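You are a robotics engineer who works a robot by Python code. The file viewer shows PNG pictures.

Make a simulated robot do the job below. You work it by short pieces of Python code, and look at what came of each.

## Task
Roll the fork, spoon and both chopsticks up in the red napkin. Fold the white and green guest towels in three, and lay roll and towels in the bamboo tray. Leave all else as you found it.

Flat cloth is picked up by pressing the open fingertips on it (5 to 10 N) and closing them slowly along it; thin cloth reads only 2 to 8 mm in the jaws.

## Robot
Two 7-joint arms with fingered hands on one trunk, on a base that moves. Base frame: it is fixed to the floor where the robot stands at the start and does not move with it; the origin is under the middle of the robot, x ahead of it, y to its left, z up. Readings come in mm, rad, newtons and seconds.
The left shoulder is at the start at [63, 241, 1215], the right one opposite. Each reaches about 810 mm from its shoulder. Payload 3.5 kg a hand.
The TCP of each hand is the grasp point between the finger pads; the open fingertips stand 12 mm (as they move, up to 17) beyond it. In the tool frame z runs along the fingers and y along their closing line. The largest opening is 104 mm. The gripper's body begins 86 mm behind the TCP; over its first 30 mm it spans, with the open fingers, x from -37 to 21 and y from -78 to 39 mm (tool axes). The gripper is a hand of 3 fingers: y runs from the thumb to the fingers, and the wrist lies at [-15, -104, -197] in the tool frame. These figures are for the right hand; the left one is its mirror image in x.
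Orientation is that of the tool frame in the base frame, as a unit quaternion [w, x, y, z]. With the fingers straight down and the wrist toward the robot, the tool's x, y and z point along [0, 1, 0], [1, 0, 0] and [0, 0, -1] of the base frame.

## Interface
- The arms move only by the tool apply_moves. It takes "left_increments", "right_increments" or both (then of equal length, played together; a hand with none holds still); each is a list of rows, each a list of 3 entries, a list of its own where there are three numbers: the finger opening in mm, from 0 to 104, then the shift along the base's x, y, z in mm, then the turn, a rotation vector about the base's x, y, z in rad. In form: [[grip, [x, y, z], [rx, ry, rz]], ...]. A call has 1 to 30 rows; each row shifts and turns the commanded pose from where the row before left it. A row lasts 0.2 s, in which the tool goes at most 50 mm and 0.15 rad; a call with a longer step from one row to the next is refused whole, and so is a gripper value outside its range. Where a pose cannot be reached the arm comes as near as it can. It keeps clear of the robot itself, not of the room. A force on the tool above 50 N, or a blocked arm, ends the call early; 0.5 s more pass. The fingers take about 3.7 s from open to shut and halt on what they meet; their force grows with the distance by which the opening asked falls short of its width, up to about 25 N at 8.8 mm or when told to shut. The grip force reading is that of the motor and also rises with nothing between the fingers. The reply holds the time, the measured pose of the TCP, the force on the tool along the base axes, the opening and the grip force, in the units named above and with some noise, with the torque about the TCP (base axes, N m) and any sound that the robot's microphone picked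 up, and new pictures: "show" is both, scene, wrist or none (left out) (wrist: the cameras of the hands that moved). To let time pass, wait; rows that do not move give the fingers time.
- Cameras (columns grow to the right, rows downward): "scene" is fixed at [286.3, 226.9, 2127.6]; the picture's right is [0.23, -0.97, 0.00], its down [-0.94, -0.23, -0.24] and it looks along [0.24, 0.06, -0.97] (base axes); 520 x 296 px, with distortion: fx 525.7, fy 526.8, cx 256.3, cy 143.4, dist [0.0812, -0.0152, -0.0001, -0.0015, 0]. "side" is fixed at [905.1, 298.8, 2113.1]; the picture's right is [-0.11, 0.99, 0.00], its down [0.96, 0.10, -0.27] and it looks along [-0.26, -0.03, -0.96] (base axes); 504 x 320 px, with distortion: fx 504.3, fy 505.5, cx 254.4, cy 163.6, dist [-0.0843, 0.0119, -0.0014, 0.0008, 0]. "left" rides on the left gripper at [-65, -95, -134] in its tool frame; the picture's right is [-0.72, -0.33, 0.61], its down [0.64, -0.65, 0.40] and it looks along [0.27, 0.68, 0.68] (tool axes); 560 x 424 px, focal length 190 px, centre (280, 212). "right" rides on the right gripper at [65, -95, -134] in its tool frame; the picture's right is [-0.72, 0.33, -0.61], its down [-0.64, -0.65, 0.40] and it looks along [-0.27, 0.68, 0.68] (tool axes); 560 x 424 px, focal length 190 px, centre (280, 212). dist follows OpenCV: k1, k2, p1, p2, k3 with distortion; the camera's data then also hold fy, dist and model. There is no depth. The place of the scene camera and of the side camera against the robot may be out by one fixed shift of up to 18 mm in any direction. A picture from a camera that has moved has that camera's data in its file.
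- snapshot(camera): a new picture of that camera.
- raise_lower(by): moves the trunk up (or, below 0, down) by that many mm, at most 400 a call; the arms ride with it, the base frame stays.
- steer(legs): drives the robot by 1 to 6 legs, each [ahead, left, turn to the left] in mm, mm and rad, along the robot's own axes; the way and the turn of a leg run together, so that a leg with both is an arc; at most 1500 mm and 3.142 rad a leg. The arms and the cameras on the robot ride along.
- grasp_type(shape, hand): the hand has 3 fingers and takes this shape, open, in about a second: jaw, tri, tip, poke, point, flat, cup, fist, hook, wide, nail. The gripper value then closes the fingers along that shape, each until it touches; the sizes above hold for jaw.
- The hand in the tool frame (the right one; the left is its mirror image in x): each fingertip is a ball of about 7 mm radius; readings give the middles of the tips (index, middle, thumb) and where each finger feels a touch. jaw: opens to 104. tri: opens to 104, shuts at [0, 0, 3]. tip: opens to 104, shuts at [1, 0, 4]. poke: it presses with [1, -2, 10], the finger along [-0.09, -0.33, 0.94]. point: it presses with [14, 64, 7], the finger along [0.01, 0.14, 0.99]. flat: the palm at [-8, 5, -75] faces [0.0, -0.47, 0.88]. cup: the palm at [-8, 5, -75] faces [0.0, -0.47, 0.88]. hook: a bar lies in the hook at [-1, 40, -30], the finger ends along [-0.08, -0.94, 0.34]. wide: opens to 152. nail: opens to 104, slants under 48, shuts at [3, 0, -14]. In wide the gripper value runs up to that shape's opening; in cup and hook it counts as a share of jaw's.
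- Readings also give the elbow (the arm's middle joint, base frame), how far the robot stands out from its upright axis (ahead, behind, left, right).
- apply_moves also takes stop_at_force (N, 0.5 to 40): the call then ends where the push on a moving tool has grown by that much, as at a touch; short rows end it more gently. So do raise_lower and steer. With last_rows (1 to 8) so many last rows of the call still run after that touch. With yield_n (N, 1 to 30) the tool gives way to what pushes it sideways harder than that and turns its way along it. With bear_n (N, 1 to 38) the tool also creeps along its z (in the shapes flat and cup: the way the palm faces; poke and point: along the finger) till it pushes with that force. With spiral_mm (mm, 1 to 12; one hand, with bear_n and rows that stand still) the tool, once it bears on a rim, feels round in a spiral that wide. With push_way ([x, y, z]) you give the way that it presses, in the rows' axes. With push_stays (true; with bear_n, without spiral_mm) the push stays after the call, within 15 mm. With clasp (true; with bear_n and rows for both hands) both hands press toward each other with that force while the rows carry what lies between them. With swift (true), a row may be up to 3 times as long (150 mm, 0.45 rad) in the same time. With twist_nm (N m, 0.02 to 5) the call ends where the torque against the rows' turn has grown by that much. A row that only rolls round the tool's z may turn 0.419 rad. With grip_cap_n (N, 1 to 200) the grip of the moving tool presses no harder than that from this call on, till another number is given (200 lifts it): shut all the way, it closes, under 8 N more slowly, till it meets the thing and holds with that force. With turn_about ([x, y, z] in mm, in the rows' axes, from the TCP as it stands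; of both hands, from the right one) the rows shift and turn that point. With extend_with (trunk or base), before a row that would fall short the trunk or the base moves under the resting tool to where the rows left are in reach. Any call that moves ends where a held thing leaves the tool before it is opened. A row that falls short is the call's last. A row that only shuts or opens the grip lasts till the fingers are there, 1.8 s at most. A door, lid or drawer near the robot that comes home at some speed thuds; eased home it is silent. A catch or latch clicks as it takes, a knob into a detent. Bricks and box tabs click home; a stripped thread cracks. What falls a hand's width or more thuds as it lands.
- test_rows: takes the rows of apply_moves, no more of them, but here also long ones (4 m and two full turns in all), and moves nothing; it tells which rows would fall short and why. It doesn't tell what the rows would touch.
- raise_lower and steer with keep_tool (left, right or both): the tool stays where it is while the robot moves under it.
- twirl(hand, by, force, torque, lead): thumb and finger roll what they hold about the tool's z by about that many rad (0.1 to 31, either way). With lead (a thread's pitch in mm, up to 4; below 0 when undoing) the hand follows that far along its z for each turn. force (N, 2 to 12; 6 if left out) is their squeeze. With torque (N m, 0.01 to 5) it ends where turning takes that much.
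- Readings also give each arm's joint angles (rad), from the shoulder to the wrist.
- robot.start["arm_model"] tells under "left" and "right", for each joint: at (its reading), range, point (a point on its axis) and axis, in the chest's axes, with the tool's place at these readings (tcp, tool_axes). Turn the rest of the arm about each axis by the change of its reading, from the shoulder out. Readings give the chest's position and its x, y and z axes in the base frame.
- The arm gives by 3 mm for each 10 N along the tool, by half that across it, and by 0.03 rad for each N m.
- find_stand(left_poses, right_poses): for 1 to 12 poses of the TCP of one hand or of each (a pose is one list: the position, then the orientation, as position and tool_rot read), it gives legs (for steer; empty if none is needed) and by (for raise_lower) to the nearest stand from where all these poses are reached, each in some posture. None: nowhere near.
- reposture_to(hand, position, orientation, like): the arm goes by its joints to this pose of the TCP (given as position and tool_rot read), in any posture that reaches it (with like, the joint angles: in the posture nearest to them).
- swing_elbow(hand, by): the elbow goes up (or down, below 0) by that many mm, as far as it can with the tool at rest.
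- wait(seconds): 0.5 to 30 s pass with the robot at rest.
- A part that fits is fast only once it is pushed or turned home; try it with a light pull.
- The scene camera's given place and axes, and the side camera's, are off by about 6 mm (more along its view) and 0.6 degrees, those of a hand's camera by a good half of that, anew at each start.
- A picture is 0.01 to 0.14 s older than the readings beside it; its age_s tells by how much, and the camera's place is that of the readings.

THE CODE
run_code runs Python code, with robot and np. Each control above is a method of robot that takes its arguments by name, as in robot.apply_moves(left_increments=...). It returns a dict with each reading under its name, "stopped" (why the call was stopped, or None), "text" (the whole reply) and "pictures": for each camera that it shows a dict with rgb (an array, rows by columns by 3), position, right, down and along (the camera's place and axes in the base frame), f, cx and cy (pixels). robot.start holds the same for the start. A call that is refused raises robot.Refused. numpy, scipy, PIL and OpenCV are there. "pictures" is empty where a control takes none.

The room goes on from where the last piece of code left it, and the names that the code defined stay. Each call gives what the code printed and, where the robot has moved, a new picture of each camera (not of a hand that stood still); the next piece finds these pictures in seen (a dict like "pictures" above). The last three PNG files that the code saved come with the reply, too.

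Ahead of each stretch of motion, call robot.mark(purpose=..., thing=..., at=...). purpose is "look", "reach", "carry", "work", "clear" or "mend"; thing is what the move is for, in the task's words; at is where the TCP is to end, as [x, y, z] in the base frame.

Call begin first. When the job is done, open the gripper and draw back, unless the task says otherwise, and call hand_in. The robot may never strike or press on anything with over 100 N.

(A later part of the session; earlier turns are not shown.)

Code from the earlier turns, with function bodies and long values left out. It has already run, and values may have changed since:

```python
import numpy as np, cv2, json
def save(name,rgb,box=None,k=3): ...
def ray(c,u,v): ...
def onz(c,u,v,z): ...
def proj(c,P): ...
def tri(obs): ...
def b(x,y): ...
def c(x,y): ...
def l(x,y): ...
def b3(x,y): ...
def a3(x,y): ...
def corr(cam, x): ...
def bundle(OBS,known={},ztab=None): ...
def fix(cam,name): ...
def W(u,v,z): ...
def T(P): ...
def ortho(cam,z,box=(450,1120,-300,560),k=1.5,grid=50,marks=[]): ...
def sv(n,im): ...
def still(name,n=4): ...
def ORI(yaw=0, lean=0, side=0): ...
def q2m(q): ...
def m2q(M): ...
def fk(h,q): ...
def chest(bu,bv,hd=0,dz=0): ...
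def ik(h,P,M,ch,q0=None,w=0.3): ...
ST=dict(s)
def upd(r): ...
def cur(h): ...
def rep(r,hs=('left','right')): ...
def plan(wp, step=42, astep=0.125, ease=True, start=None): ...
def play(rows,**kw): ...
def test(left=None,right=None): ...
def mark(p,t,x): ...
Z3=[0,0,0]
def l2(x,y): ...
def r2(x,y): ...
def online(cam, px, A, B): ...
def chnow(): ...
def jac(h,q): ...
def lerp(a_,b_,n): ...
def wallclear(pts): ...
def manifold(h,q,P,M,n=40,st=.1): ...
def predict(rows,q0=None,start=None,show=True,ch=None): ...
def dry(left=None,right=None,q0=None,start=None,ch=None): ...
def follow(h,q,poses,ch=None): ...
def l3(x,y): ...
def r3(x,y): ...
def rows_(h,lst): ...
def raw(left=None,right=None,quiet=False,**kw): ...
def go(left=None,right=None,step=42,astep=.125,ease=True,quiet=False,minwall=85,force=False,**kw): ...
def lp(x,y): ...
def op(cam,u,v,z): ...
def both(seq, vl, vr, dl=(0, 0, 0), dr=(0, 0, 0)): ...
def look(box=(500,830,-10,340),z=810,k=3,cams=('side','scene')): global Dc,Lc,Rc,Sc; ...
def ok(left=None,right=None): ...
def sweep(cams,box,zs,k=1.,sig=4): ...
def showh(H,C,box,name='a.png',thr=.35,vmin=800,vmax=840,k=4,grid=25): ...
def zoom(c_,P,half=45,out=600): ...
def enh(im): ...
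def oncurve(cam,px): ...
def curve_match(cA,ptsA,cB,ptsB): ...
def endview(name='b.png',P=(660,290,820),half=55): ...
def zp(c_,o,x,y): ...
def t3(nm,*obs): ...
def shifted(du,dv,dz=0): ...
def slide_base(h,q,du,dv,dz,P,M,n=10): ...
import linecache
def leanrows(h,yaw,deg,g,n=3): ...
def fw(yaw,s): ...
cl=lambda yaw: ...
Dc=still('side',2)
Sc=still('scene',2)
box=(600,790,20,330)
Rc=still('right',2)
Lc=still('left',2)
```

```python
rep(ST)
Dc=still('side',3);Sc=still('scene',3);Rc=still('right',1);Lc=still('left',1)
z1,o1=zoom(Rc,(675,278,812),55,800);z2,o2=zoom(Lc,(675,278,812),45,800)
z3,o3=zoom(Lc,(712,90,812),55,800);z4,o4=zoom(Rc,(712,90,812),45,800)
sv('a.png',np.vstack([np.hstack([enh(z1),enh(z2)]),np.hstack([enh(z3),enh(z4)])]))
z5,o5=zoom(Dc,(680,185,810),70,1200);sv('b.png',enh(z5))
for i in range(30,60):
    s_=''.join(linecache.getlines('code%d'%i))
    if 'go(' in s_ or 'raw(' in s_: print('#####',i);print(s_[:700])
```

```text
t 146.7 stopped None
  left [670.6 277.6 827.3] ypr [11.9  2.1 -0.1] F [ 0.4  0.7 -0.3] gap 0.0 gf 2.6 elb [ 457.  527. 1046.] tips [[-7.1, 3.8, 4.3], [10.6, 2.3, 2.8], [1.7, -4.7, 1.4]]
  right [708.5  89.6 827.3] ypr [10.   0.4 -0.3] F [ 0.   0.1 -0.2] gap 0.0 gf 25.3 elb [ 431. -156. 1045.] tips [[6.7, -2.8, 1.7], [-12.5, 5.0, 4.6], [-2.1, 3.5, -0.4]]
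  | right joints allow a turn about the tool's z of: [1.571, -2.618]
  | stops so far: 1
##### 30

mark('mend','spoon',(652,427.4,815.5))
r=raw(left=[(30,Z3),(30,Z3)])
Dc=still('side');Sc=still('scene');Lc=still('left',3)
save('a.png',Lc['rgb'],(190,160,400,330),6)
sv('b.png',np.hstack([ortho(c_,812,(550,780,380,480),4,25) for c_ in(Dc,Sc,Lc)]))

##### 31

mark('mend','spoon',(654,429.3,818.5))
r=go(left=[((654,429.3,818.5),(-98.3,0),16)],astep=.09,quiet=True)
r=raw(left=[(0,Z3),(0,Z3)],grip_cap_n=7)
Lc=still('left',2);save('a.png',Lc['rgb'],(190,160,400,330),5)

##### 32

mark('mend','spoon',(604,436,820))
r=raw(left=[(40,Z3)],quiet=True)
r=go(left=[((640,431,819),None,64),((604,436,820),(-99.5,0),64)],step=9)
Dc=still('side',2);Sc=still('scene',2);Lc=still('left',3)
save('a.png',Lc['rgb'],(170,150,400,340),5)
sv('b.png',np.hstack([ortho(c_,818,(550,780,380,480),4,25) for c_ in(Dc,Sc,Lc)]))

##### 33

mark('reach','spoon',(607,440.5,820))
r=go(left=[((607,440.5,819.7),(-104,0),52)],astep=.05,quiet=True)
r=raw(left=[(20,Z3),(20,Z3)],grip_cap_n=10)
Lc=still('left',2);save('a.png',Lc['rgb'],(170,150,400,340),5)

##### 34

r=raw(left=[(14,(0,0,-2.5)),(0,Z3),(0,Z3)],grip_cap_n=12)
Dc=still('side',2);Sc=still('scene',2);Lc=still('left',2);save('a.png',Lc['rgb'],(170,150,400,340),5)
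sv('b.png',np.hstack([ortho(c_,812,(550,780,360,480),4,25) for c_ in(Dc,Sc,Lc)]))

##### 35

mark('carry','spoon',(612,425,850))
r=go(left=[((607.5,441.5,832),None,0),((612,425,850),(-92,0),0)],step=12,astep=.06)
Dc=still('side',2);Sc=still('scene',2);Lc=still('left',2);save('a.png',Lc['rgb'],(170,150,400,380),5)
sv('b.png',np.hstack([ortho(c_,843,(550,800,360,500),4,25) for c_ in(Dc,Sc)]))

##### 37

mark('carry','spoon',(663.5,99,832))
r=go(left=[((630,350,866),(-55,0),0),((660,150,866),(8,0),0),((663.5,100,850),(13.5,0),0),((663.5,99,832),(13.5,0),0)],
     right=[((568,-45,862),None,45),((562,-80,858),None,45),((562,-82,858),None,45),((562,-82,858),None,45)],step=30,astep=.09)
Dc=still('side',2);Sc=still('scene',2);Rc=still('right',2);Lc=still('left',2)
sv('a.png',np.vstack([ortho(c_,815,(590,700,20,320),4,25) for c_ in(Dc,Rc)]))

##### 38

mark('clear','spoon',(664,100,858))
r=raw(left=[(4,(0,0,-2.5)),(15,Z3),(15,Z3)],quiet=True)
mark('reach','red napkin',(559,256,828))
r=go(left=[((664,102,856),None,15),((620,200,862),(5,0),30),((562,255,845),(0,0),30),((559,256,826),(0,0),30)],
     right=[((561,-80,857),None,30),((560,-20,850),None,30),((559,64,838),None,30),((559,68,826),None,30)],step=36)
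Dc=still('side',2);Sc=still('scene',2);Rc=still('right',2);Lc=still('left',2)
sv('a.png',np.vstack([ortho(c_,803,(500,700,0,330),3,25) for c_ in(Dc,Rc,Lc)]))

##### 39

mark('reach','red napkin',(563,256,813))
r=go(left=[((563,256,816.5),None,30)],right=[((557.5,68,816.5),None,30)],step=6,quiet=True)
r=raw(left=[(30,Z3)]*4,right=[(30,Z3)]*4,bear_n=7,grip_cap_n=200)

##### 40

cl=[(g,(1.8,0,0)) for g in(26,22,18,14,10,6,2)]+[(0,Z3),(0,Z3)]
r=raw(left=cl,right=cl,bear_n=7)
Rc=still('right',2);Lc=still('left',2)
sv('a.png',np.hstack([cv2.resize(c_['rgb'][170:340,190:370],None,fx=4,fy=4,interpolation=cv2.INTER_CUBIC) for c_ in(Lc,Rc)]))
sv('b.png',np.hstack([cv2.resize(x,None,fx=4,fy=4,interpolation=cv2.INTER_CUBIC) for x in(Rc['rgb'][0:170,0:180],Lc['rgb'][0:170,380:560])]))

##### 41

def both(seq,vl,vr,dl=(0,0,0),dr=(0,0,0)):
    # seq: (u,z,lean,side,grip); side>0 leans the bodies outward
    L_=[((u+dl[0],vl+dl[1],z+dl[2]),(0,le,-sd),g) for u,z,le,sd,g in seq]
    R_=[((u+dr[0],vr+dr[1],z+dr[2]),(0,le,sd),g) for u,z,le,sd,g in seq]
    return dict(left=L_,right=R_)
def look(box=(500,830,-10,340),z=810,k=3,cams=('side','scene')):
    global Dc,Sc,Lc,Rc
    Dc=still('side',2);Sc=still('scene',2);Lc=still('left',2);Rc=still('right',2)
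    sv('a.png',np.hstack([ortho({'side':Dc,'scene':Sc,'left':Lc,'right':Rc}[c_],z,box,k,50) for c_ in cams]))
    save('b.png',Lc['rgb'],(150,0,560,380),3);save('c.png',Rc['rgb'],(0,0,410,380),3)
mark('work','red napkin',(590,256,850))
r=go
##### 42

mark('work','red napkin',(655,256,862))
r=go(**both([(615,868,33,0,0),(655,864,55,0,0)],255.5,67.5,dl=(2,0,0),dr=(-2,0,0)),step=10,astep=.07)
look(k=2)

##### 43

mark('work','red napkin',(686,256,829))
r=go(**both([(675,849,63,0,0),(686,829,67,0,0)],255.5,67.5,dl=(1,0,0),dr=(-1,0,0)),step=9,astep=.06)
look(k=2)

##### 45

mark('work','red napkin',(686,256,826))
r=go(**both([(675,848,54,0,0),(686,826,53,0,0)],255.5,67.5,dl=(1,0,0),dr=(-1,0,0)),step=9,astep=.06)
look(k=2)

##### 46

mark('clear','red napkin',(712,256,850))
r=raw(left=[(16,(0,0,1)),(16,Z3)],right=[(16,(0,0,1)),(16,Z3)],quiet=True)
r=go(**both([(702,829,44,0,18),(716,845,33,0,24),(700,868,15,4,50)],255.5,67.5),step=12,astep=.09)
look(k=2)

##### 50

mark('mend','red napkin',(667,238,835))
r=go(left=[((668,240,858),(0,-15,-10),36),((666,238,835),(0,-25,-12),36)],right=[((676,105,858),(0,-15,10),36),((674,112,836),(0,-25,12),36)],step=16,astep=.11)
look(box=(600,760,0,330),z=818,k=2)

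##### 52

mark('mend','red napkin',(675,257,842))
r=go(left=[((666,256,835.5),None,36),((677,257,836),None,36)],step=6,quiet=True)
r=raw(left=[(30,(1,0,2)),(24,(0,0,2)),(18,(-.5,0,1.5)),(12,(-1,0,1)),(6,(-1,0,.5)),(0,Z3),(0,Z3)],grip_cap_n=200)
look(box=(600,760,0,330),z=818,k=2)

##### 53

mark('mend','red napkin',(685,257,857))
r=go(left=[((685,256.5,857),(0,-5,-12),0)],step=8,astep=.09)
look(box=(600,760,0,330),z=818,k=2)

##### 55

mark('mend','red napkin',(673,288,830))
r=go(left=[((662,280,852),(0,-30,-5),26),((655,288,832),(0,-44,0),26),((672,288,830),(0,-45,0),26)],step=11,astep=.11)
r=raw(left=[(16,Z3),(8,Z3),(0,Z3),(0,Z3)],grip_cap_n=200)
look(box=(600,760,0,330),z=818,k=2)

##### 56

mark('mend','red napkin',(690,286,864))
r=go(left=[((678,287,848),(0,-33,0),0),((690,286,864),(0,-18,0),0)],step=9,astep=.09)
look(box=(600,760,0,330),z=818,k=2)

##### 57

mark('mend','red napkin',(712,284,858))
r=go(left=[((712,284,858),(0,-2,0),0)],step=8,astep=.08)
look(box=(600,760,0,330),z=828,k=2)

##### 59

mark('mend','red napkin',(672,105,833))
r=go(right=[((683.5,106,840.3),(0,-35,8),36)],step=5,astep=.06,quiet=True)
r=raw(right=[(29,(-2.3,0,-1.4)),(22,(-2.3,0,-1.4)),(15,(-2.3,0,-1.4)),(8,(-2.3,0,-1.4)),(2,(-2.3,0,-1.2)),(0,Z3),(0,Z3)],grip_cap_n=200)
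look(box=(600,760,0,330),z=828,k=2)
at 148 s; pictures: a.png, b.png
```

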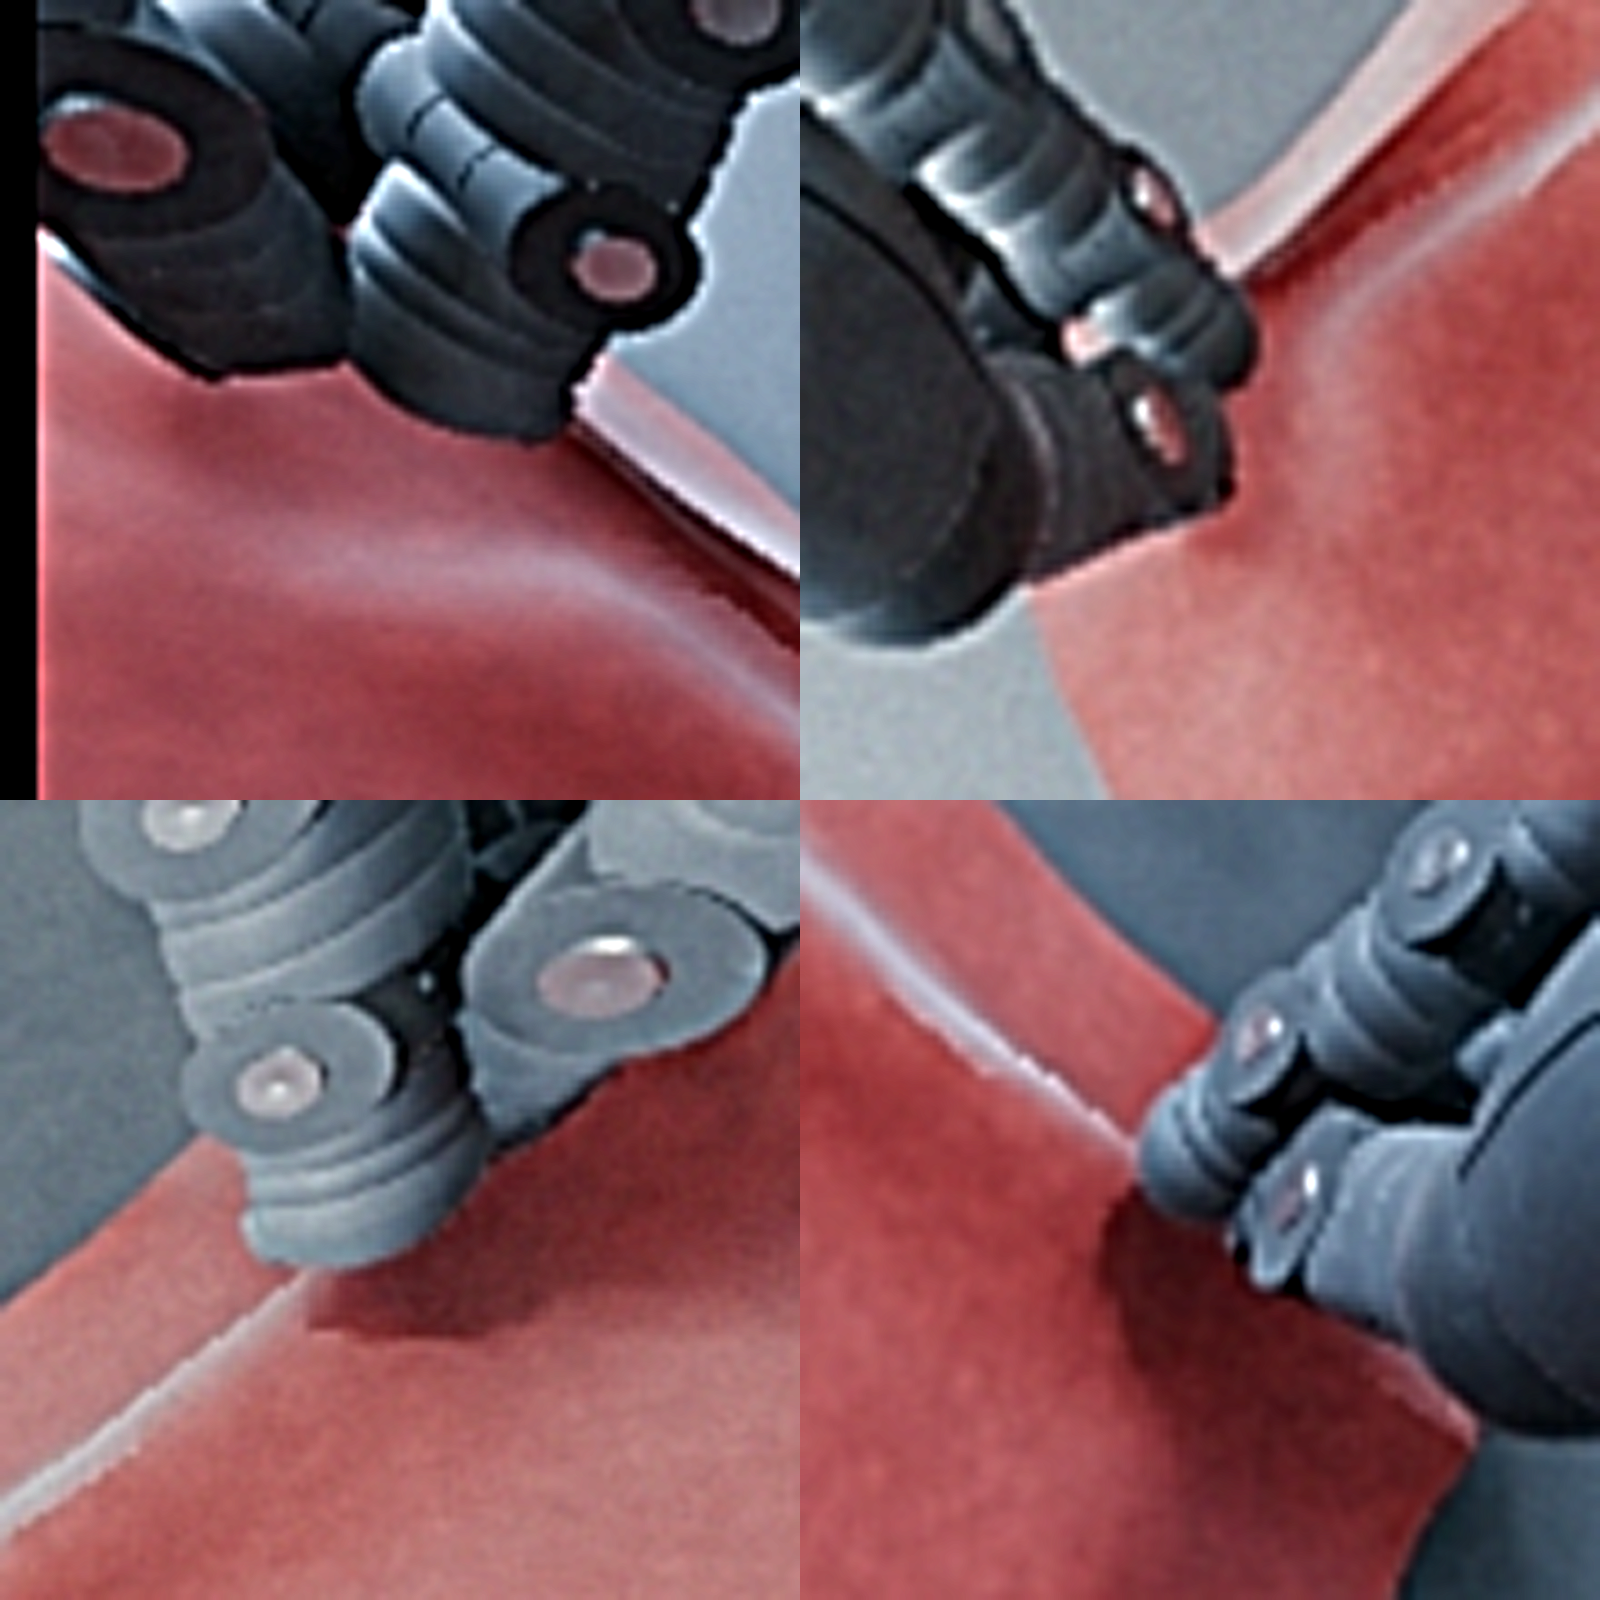

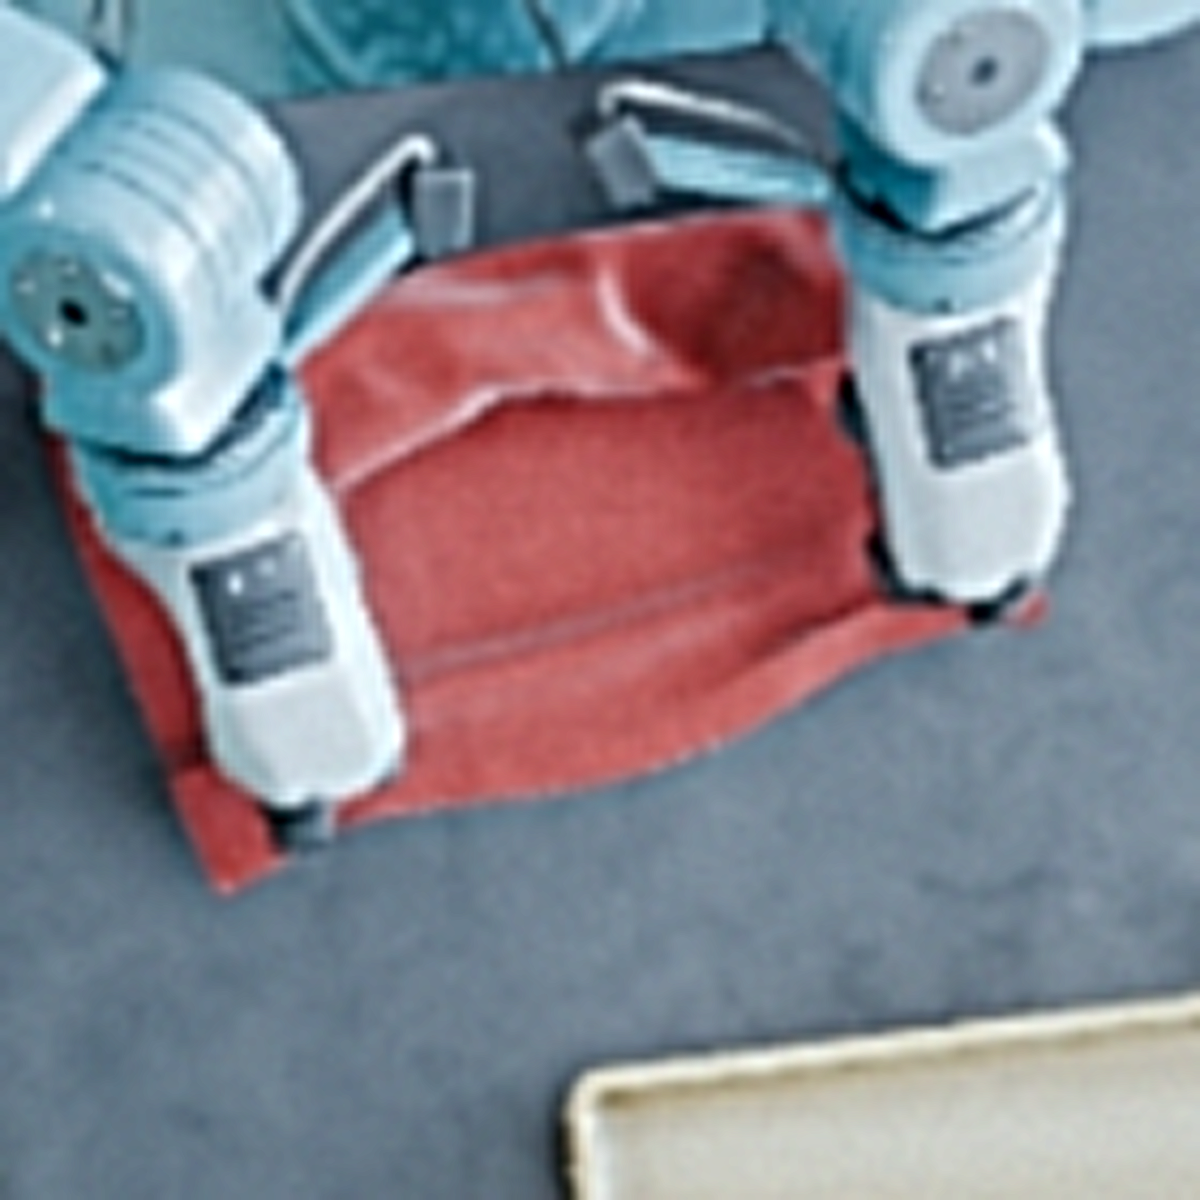

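```python
r=upd(robot.wait(seconds=0.5));rep(r)
Rc=still('right',2);Lc=still('left',2)
box=(640,760,60,300)
H,C=sweep([Lc,Rc],box,np.arange(798,830,1.),1.5,4);showh(H,C,box,'a.png',.4,800,825,6,25)
sv('b.png',np.vstack([ortho(c_,808,box,6,25) for c_ in (Lc,Rc)]))
```

```text
t 148.3 stopped None
  left [670.6 277.6 827.2] ypr [11.9  2.3 -0.1] F [ 0.1  0.5 -0.3] gap 0.0 gf 3.0 elb [ 457.  527. 1046.] tips [[-7.1, 3.8, 4.3], [10.6, 2.3, 2.8], [1.6, -3.5, 1.8]]
  right [708.6  89.7 827.1] ypr [10.   0.4 -0.3] F [ 0.   0.  -0.2] gap 0.0 gf 2.8 elb [ 431. -156. 1045.] tips [[8.5, -2.0, 3.7], [-12.5, 5.0, 4.6], [-3.4, -0.2, -0.8]]
  | left_mean force: [0.1, 0.61, -0.14]
  | right_mean force: [0.01, -0.05, -0.06]
  | stops so far: 1
at 148 s; pictures: scene, side, a.png, b.png
```

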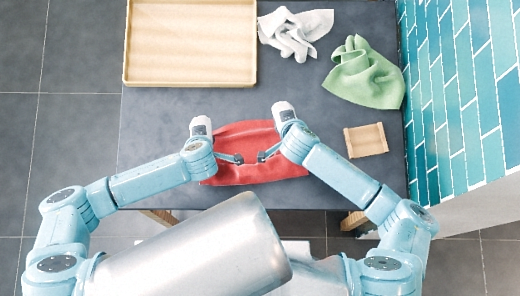

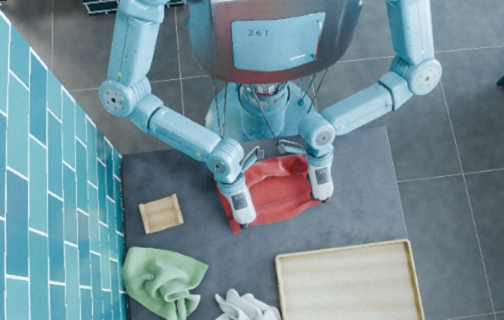

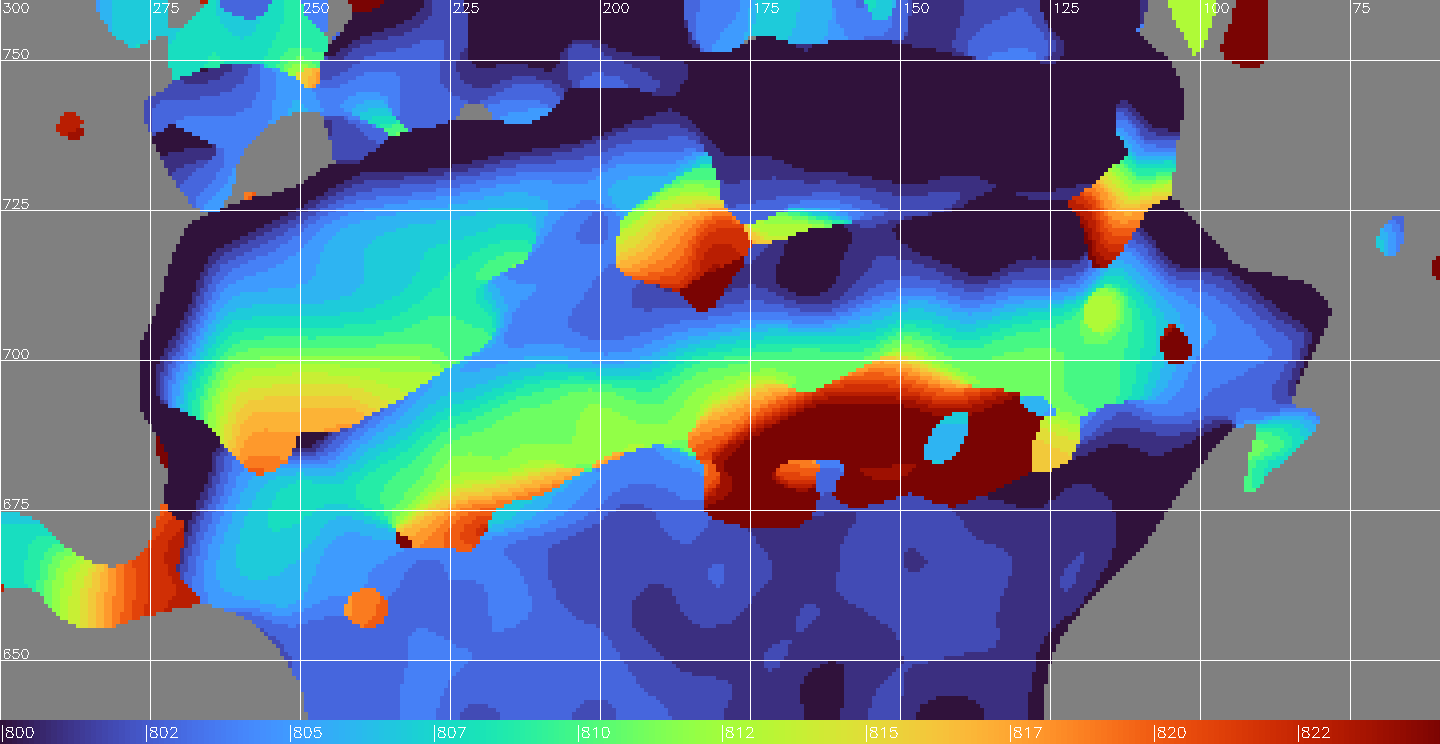

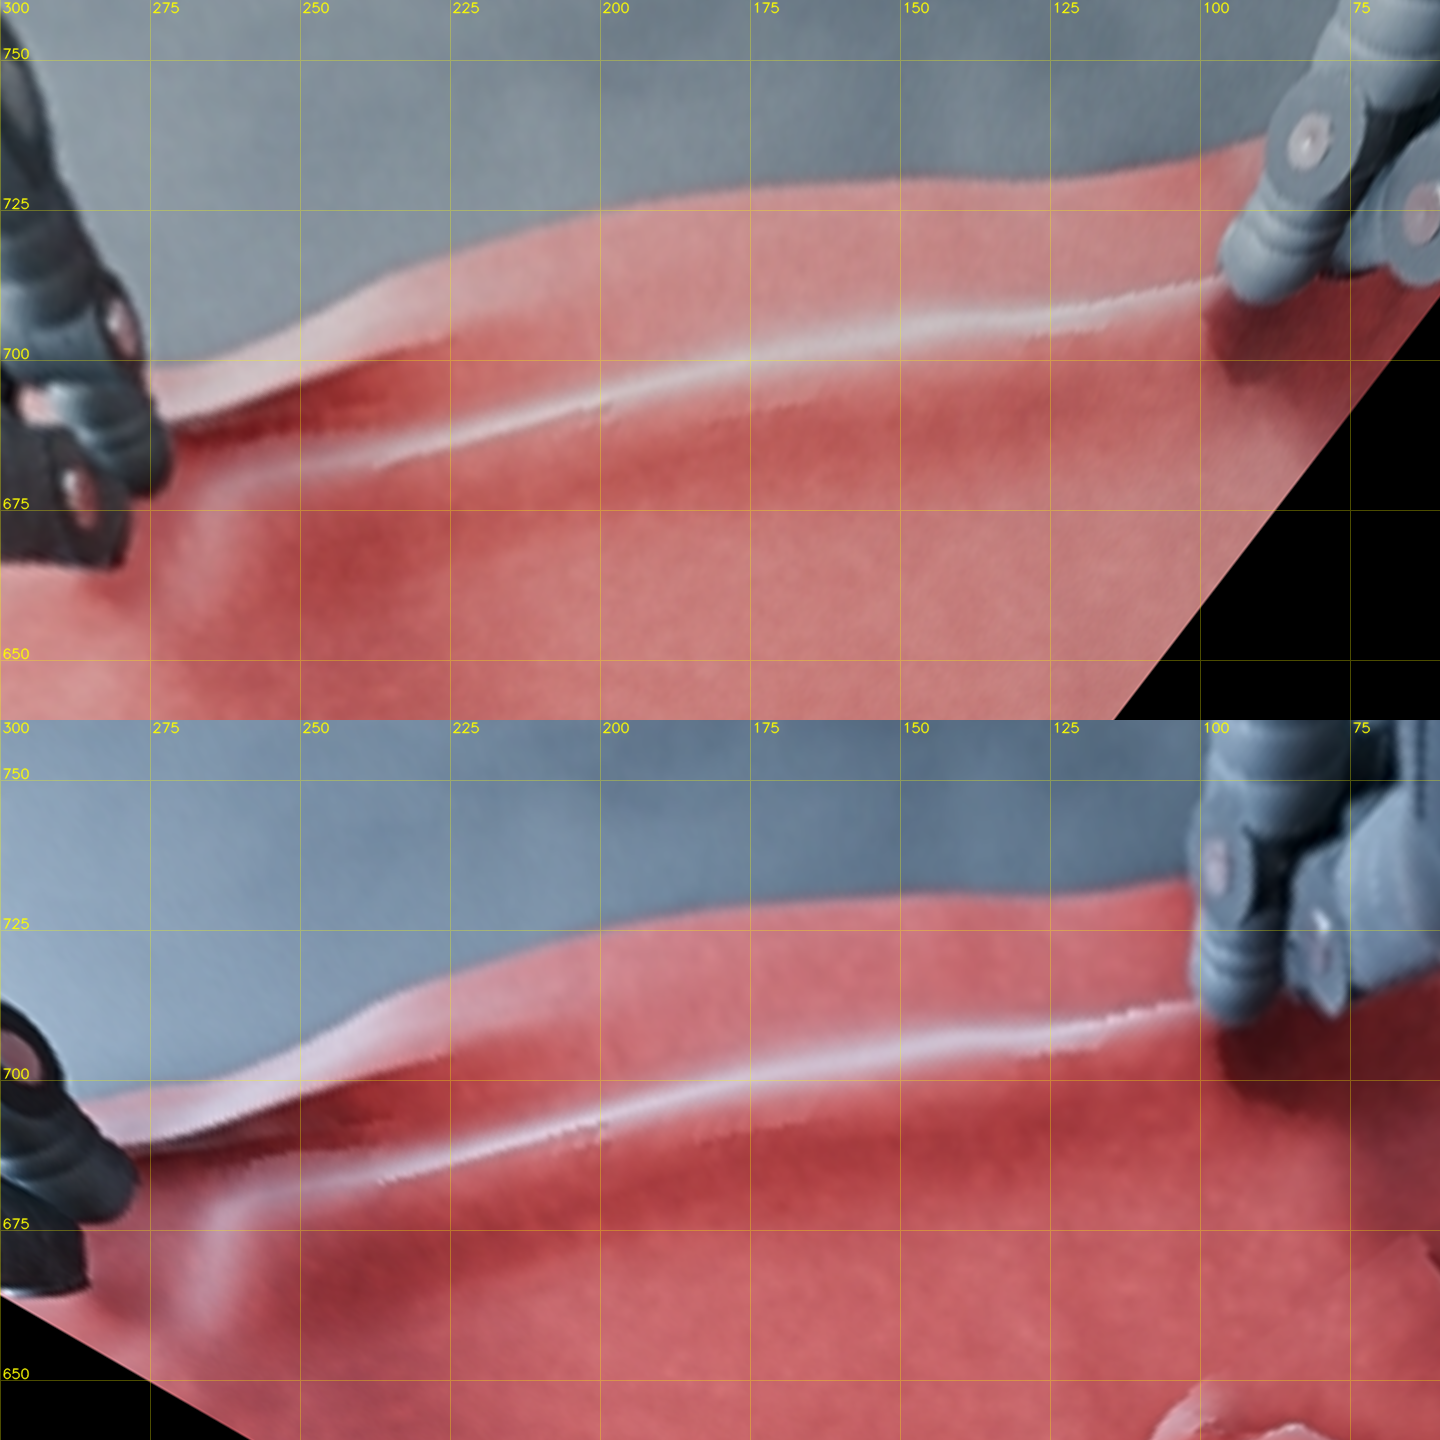

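```python
mark('mend','red napkin',(690,273,814))
r=go(left=[((680,275,835),(13,1,0),24),((690,273.5,828),(14,0,0),24),((690,273,814),(14,0,0),24)],
     right=[((716,88,838),(10,5,0),26),((735,88,848),(10,14,0),26),((748,90,852),(10,20,0),26)],step=9,quiet=True)
rep(r)
Rc=still('right',2);Lc=still('left',2)
z1,o1=zoom(Rc,(690,273,812),55,800);z2,o2=zoom(Lc,(690,273,812),45,800)
sv('a.png',np.hstack([enh(z1),enh(z2)]))
```

```text
t 150.2 stopped None
  left [689.5 273.2 814.3] ypr [14.   0.1 -0.1] F [-0.2  0.4  0. ] gap 24.9 gf 0.1 elb [ 460.  512. 1043.] tips [[-6.3, 19.3, 3.9], [11.4, 19.5, 4.4], [-0.1, -20.0, 2.7]]
  right [748.6  89.9 852.5] ypr [10.2 19.6  0.2] F [-1.2 -0.2  0.8] gap 23.8 gf 0.1 elb [ 506. -112. 1078.] tips [[6.1, 19.3, 4.4], [-10.9, 19.8, 3.8], [0.2, -21.1, 3.2]]
  | left joints allow a turn about the tool's z of: [1.396, -1.047]
  | right joints allow a turn about the tool's z of: [1.396, -1.222]
  | stops so far: 1
at 150 s; pictures: scene, right, left, side, a.png
```

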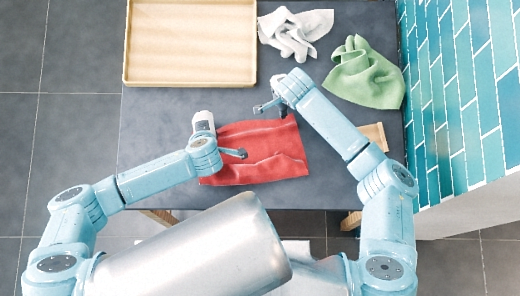

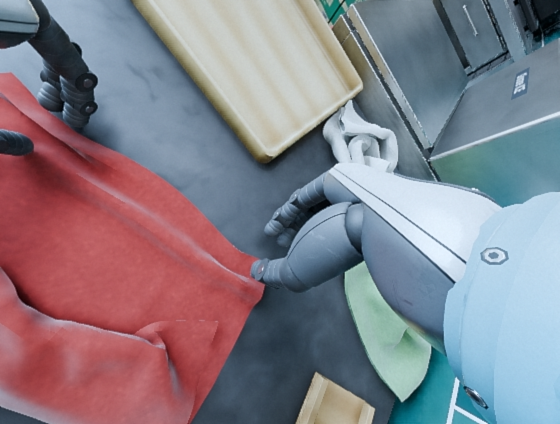

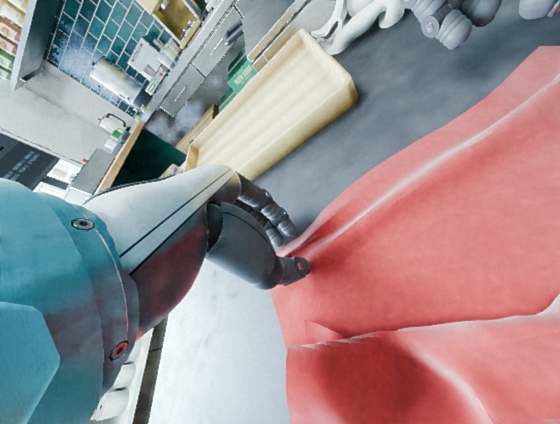

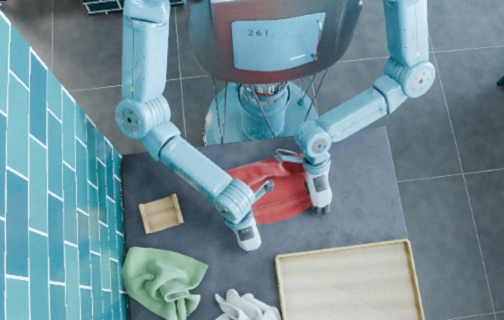

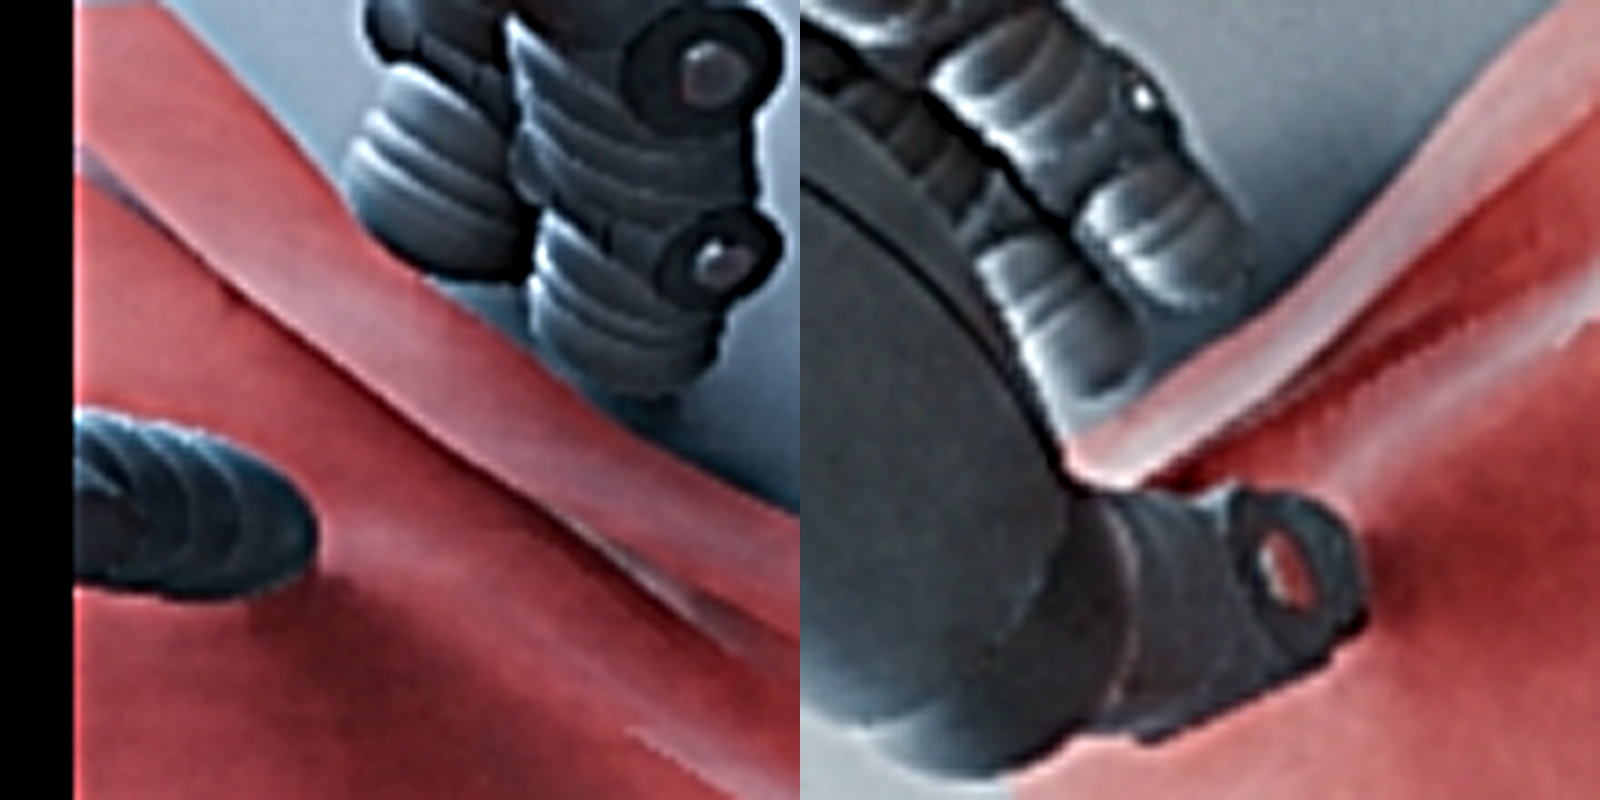

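```python
print(T(Lc['position']),T(Rc['position']))
A=[zp(Rc,o1,*p)[1:] for p in [(290,160),(360,240),(440,290),(530,350),(630,435),(720,480),(795,520)]]
B=[zp(Lc,o2,x-800,y)[1:] for x,y in [(1065,450),(1130,410),(1200,355),(1280,300),(1360,225),(1430,150),(1500,60),(1570,0)]]
print('outer');curve_match(Lc,B,Rc,A)
A=[zp(Rc,o1,*p)[1:] for p in [(130,205),(230,285),(330,365),(430,445),(530,505),(630,575),(730,650)]]
B=[zp(Lc,o2,x-800,y)[1:] for x,y in [(1150,480),(1230,425),(1300,370),(1370,300),(1440,240)]]
print('dark');curve_match(Lc,B,Rc,A)
box=(650,740,190,330)
H,C=sweep([Lc,Rc],box,np.arange(798,830,1.),2,3);showh(H,C,box,'a.png',.4,800,825,8,10)
```

```text
[612.63 191.67 951.27] [ 696.33  142.42 1010.17]
outer
[275. 252.] [698.05 298.88 802.2 ] [0.0, 0.0]
[283. 248.] [700.22 290.26 800.24] [0.0, 0.0]
[291. 241.] [702.54 279.5  800.63] [0.1, 0.1]
[300. 235.] [704.14 267.72 801.02] [0.1, 0.1]
[309. 227.] [709.3  256.68 799.23] [0.0, 0.0]
[316. 218.] [708.47 245.56 810.03] [3.2, 3.2]
[324. 208.] [706.15 234.18 824.93] [6.5, 6.5]
[332. 202.] [704.01 226.42 834.25] [9.3, 9.3]
dark
[285. 256.] [687.31 284.7  807.45] [0.1, 0.1]
[294. 249.] [688.64 272.95 808.58] [0.1, 0.1]
[302. 243.] [690.93 263.47 808.69] [0.1, 0.1]
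[310. 235.] [693.07 252.49 811.54] [0.0, 0.0]
[318. 229.] [694.54 242.87 813.55] [0.0, 0.0]
at 150 s; pictures: a.png
```

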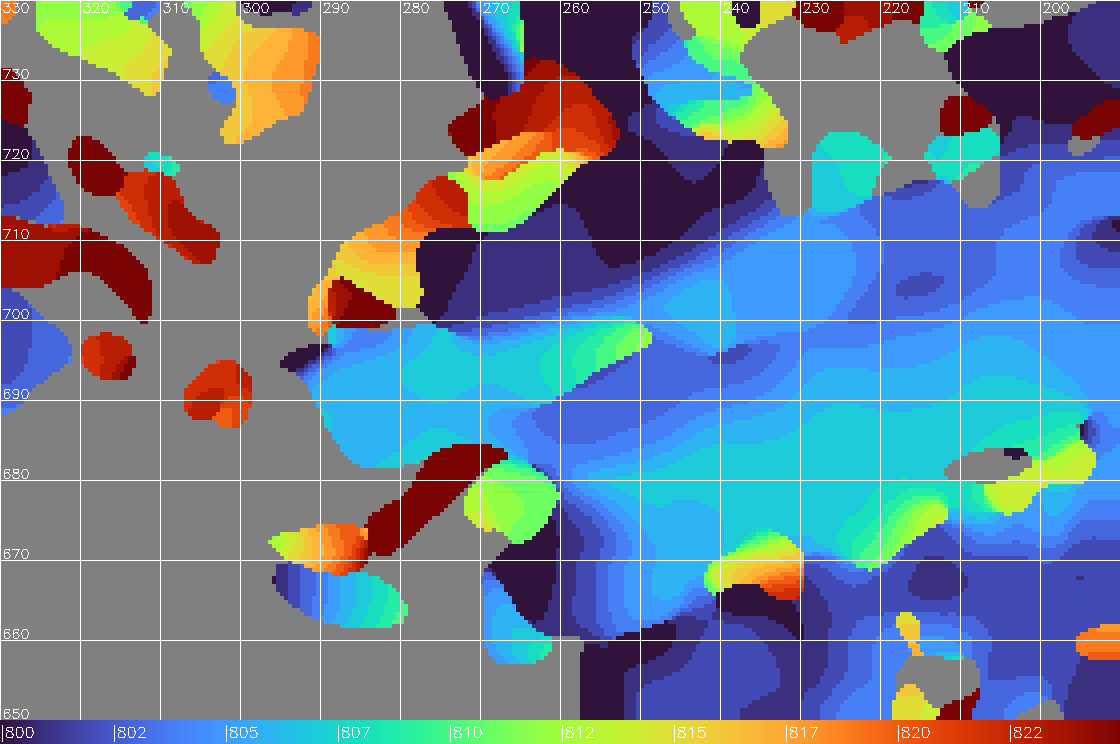

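```python
r=raw(left=[(24,Z3)]*3,bear_n=6,grip_cap_n=200)
print(T(ST['left_wrist_torque']).round(3))
r=raw(left=[(g,fw(14,-.4)) for g in(21,18,15,12)],bear_n=6)
print(T(ST['left_wrist_torque']).round(3))
Rc=still('right',2);Lc=still('left',2)
z1,o1=zoom(Rc,(690,273,812),55,800);z2,o2=zoom(Lc,(690,273,812),45,800)
sv('a.png',np.hstack([enh(z1),enh(z2)]))
```

```text
t 151.0 stopped None
  left [690.1 272.9 812.2] ypr [14.   0.1 -0.2] F [-2.   1.5  7.5] gap 25.3 gf 0.1 elb [ 460.  511. 1043.] tips [[-6.3, 19.3, 3.9], [11.4, 19.5, 4.4], [1.8, -19.6, 2.4]]
  | left_mean force: [-1.22, 0.78, 4.13]
  | left_touch: [[-10.9, 20.1, 11.2], [6.6, 17.2, 11.4], [-2.7, -22.6, 12.0]]
  | right_mean force: [-0.98, -0.31, 0.51]
  | left joints allow a turn about the tool's z of: [1.396, -1.047]
  | stops so far: 1
[-0.12  0.03 -0.05]
t 153.0 stopped None
  left [689.5 272.8 810.8] ypr [14.  -0.2 -0.1] F [1.2 1.2 7.9] gap 12.0 gf 2.4 elb [ 459.  510. 1042.] tips [[-5.9, 9.1, 1.4], [11.4, 11.5, 2.2], [-1.3, -6.9, 0.8]]
  | left_touch: [[-9.6, 8.8, 11.5], [6.8, 8.0, 10.3], [-4.6, -10.6, 10.1]]
  | left joints allow a turn about the tool's z of: [1.396, -1.047]
  | stops so far: 1
[-0.03 -0.08 -0.04]
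at 153 s; pictures: scene, left, side, a.png
```

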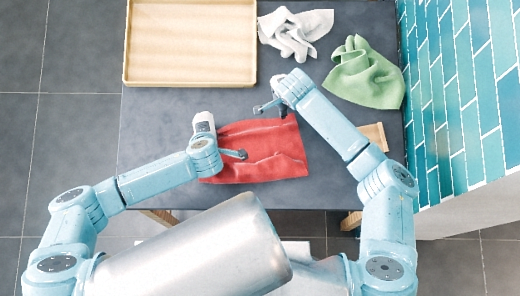

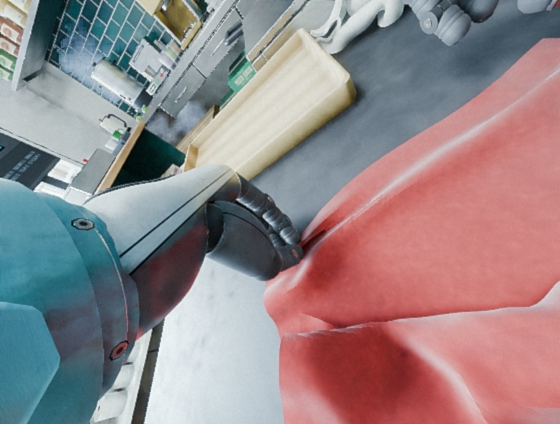

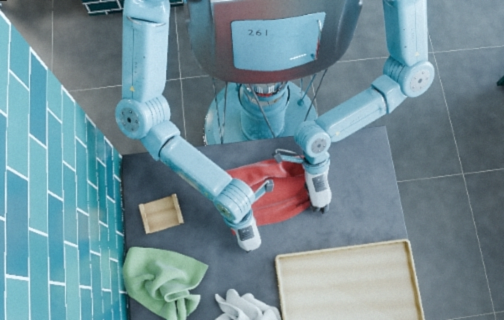

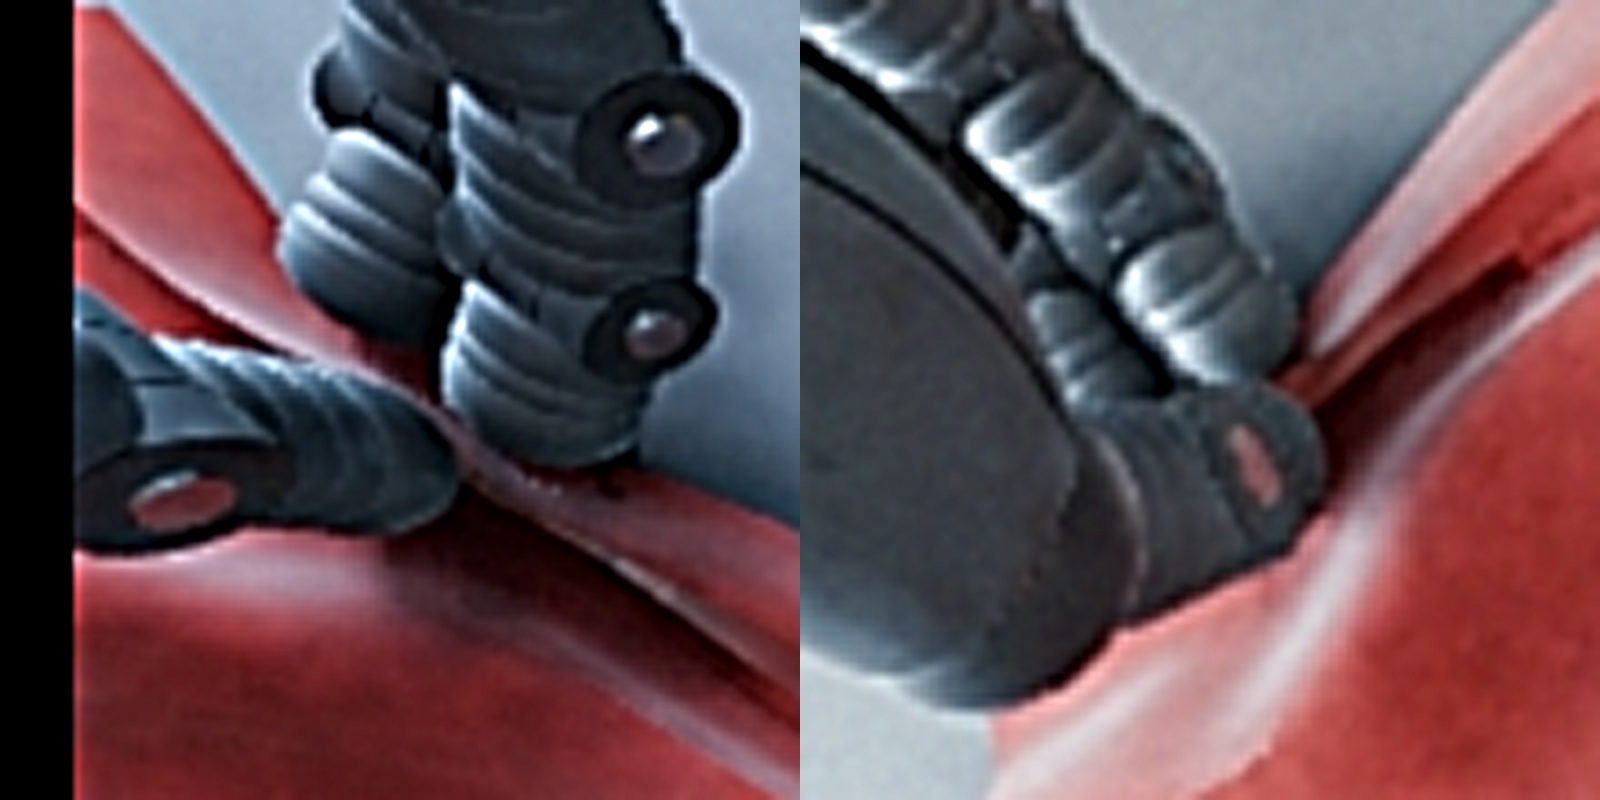

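```python
r=raw(left=[(8,Z3),(4,Z3),(0,Z3),(0,Z3),(0,Z3)],bear_n=6)
r=raw(left=[(0,(0,0,5)),(0,(-1,0,8)),(0,(-2,-.4,8))])
Rc=still('right',2);Lc=still('left',2)
z1,o1=zoom(Rc,(686,273,825),60,800);z2,o2=zoom(Lc,(686,273,825),45,800)
sv('a.png',np.hstack([enh(z1),enh(z2)]))
```

```text
t 155.0 stopped None
  left [688.8 273.1 810.6] ypr [14.  -0.3 -0.3] F [-0.3  1.9  5.9] gap 3.2 gf 25.2 elb [ 458.  511. 1041.] tips [[-8.1, 5.4, 1.9], [10.3, 4.9, 2.8], [-0.2, -2.9, 0.2]]
  | left_mean force: [0.14, 0.98, 5.78]
  | left_touch: [[-3.7, 5.7, 10.2], [5.4, 3.5, 9.7], -]
  | right_mean force: [-0.73, -0.27, 0.42]
  | left joints allow a turn about the tool's z of: [1.396, -1.047]
  | stops so far: 1
t 156.1 stopped None
  left [685.6 272.1 828.8] ypr [13.9 -0.1  0.1] F [-0.3 -0.5  0.1] gap 0.0 gf 25.1 elb [ 459.  513. 1043.] tips [[-5.2, 6.7, 3.6], [12.3, 3.3, 2.3], [1.4, -2.3, 0.7]]
  | left joints allow a turn about the tool's z of: [1.396, -1.047]
  | stops so far: 1
at 156 s; pictures: scene, left, side, a.png
```

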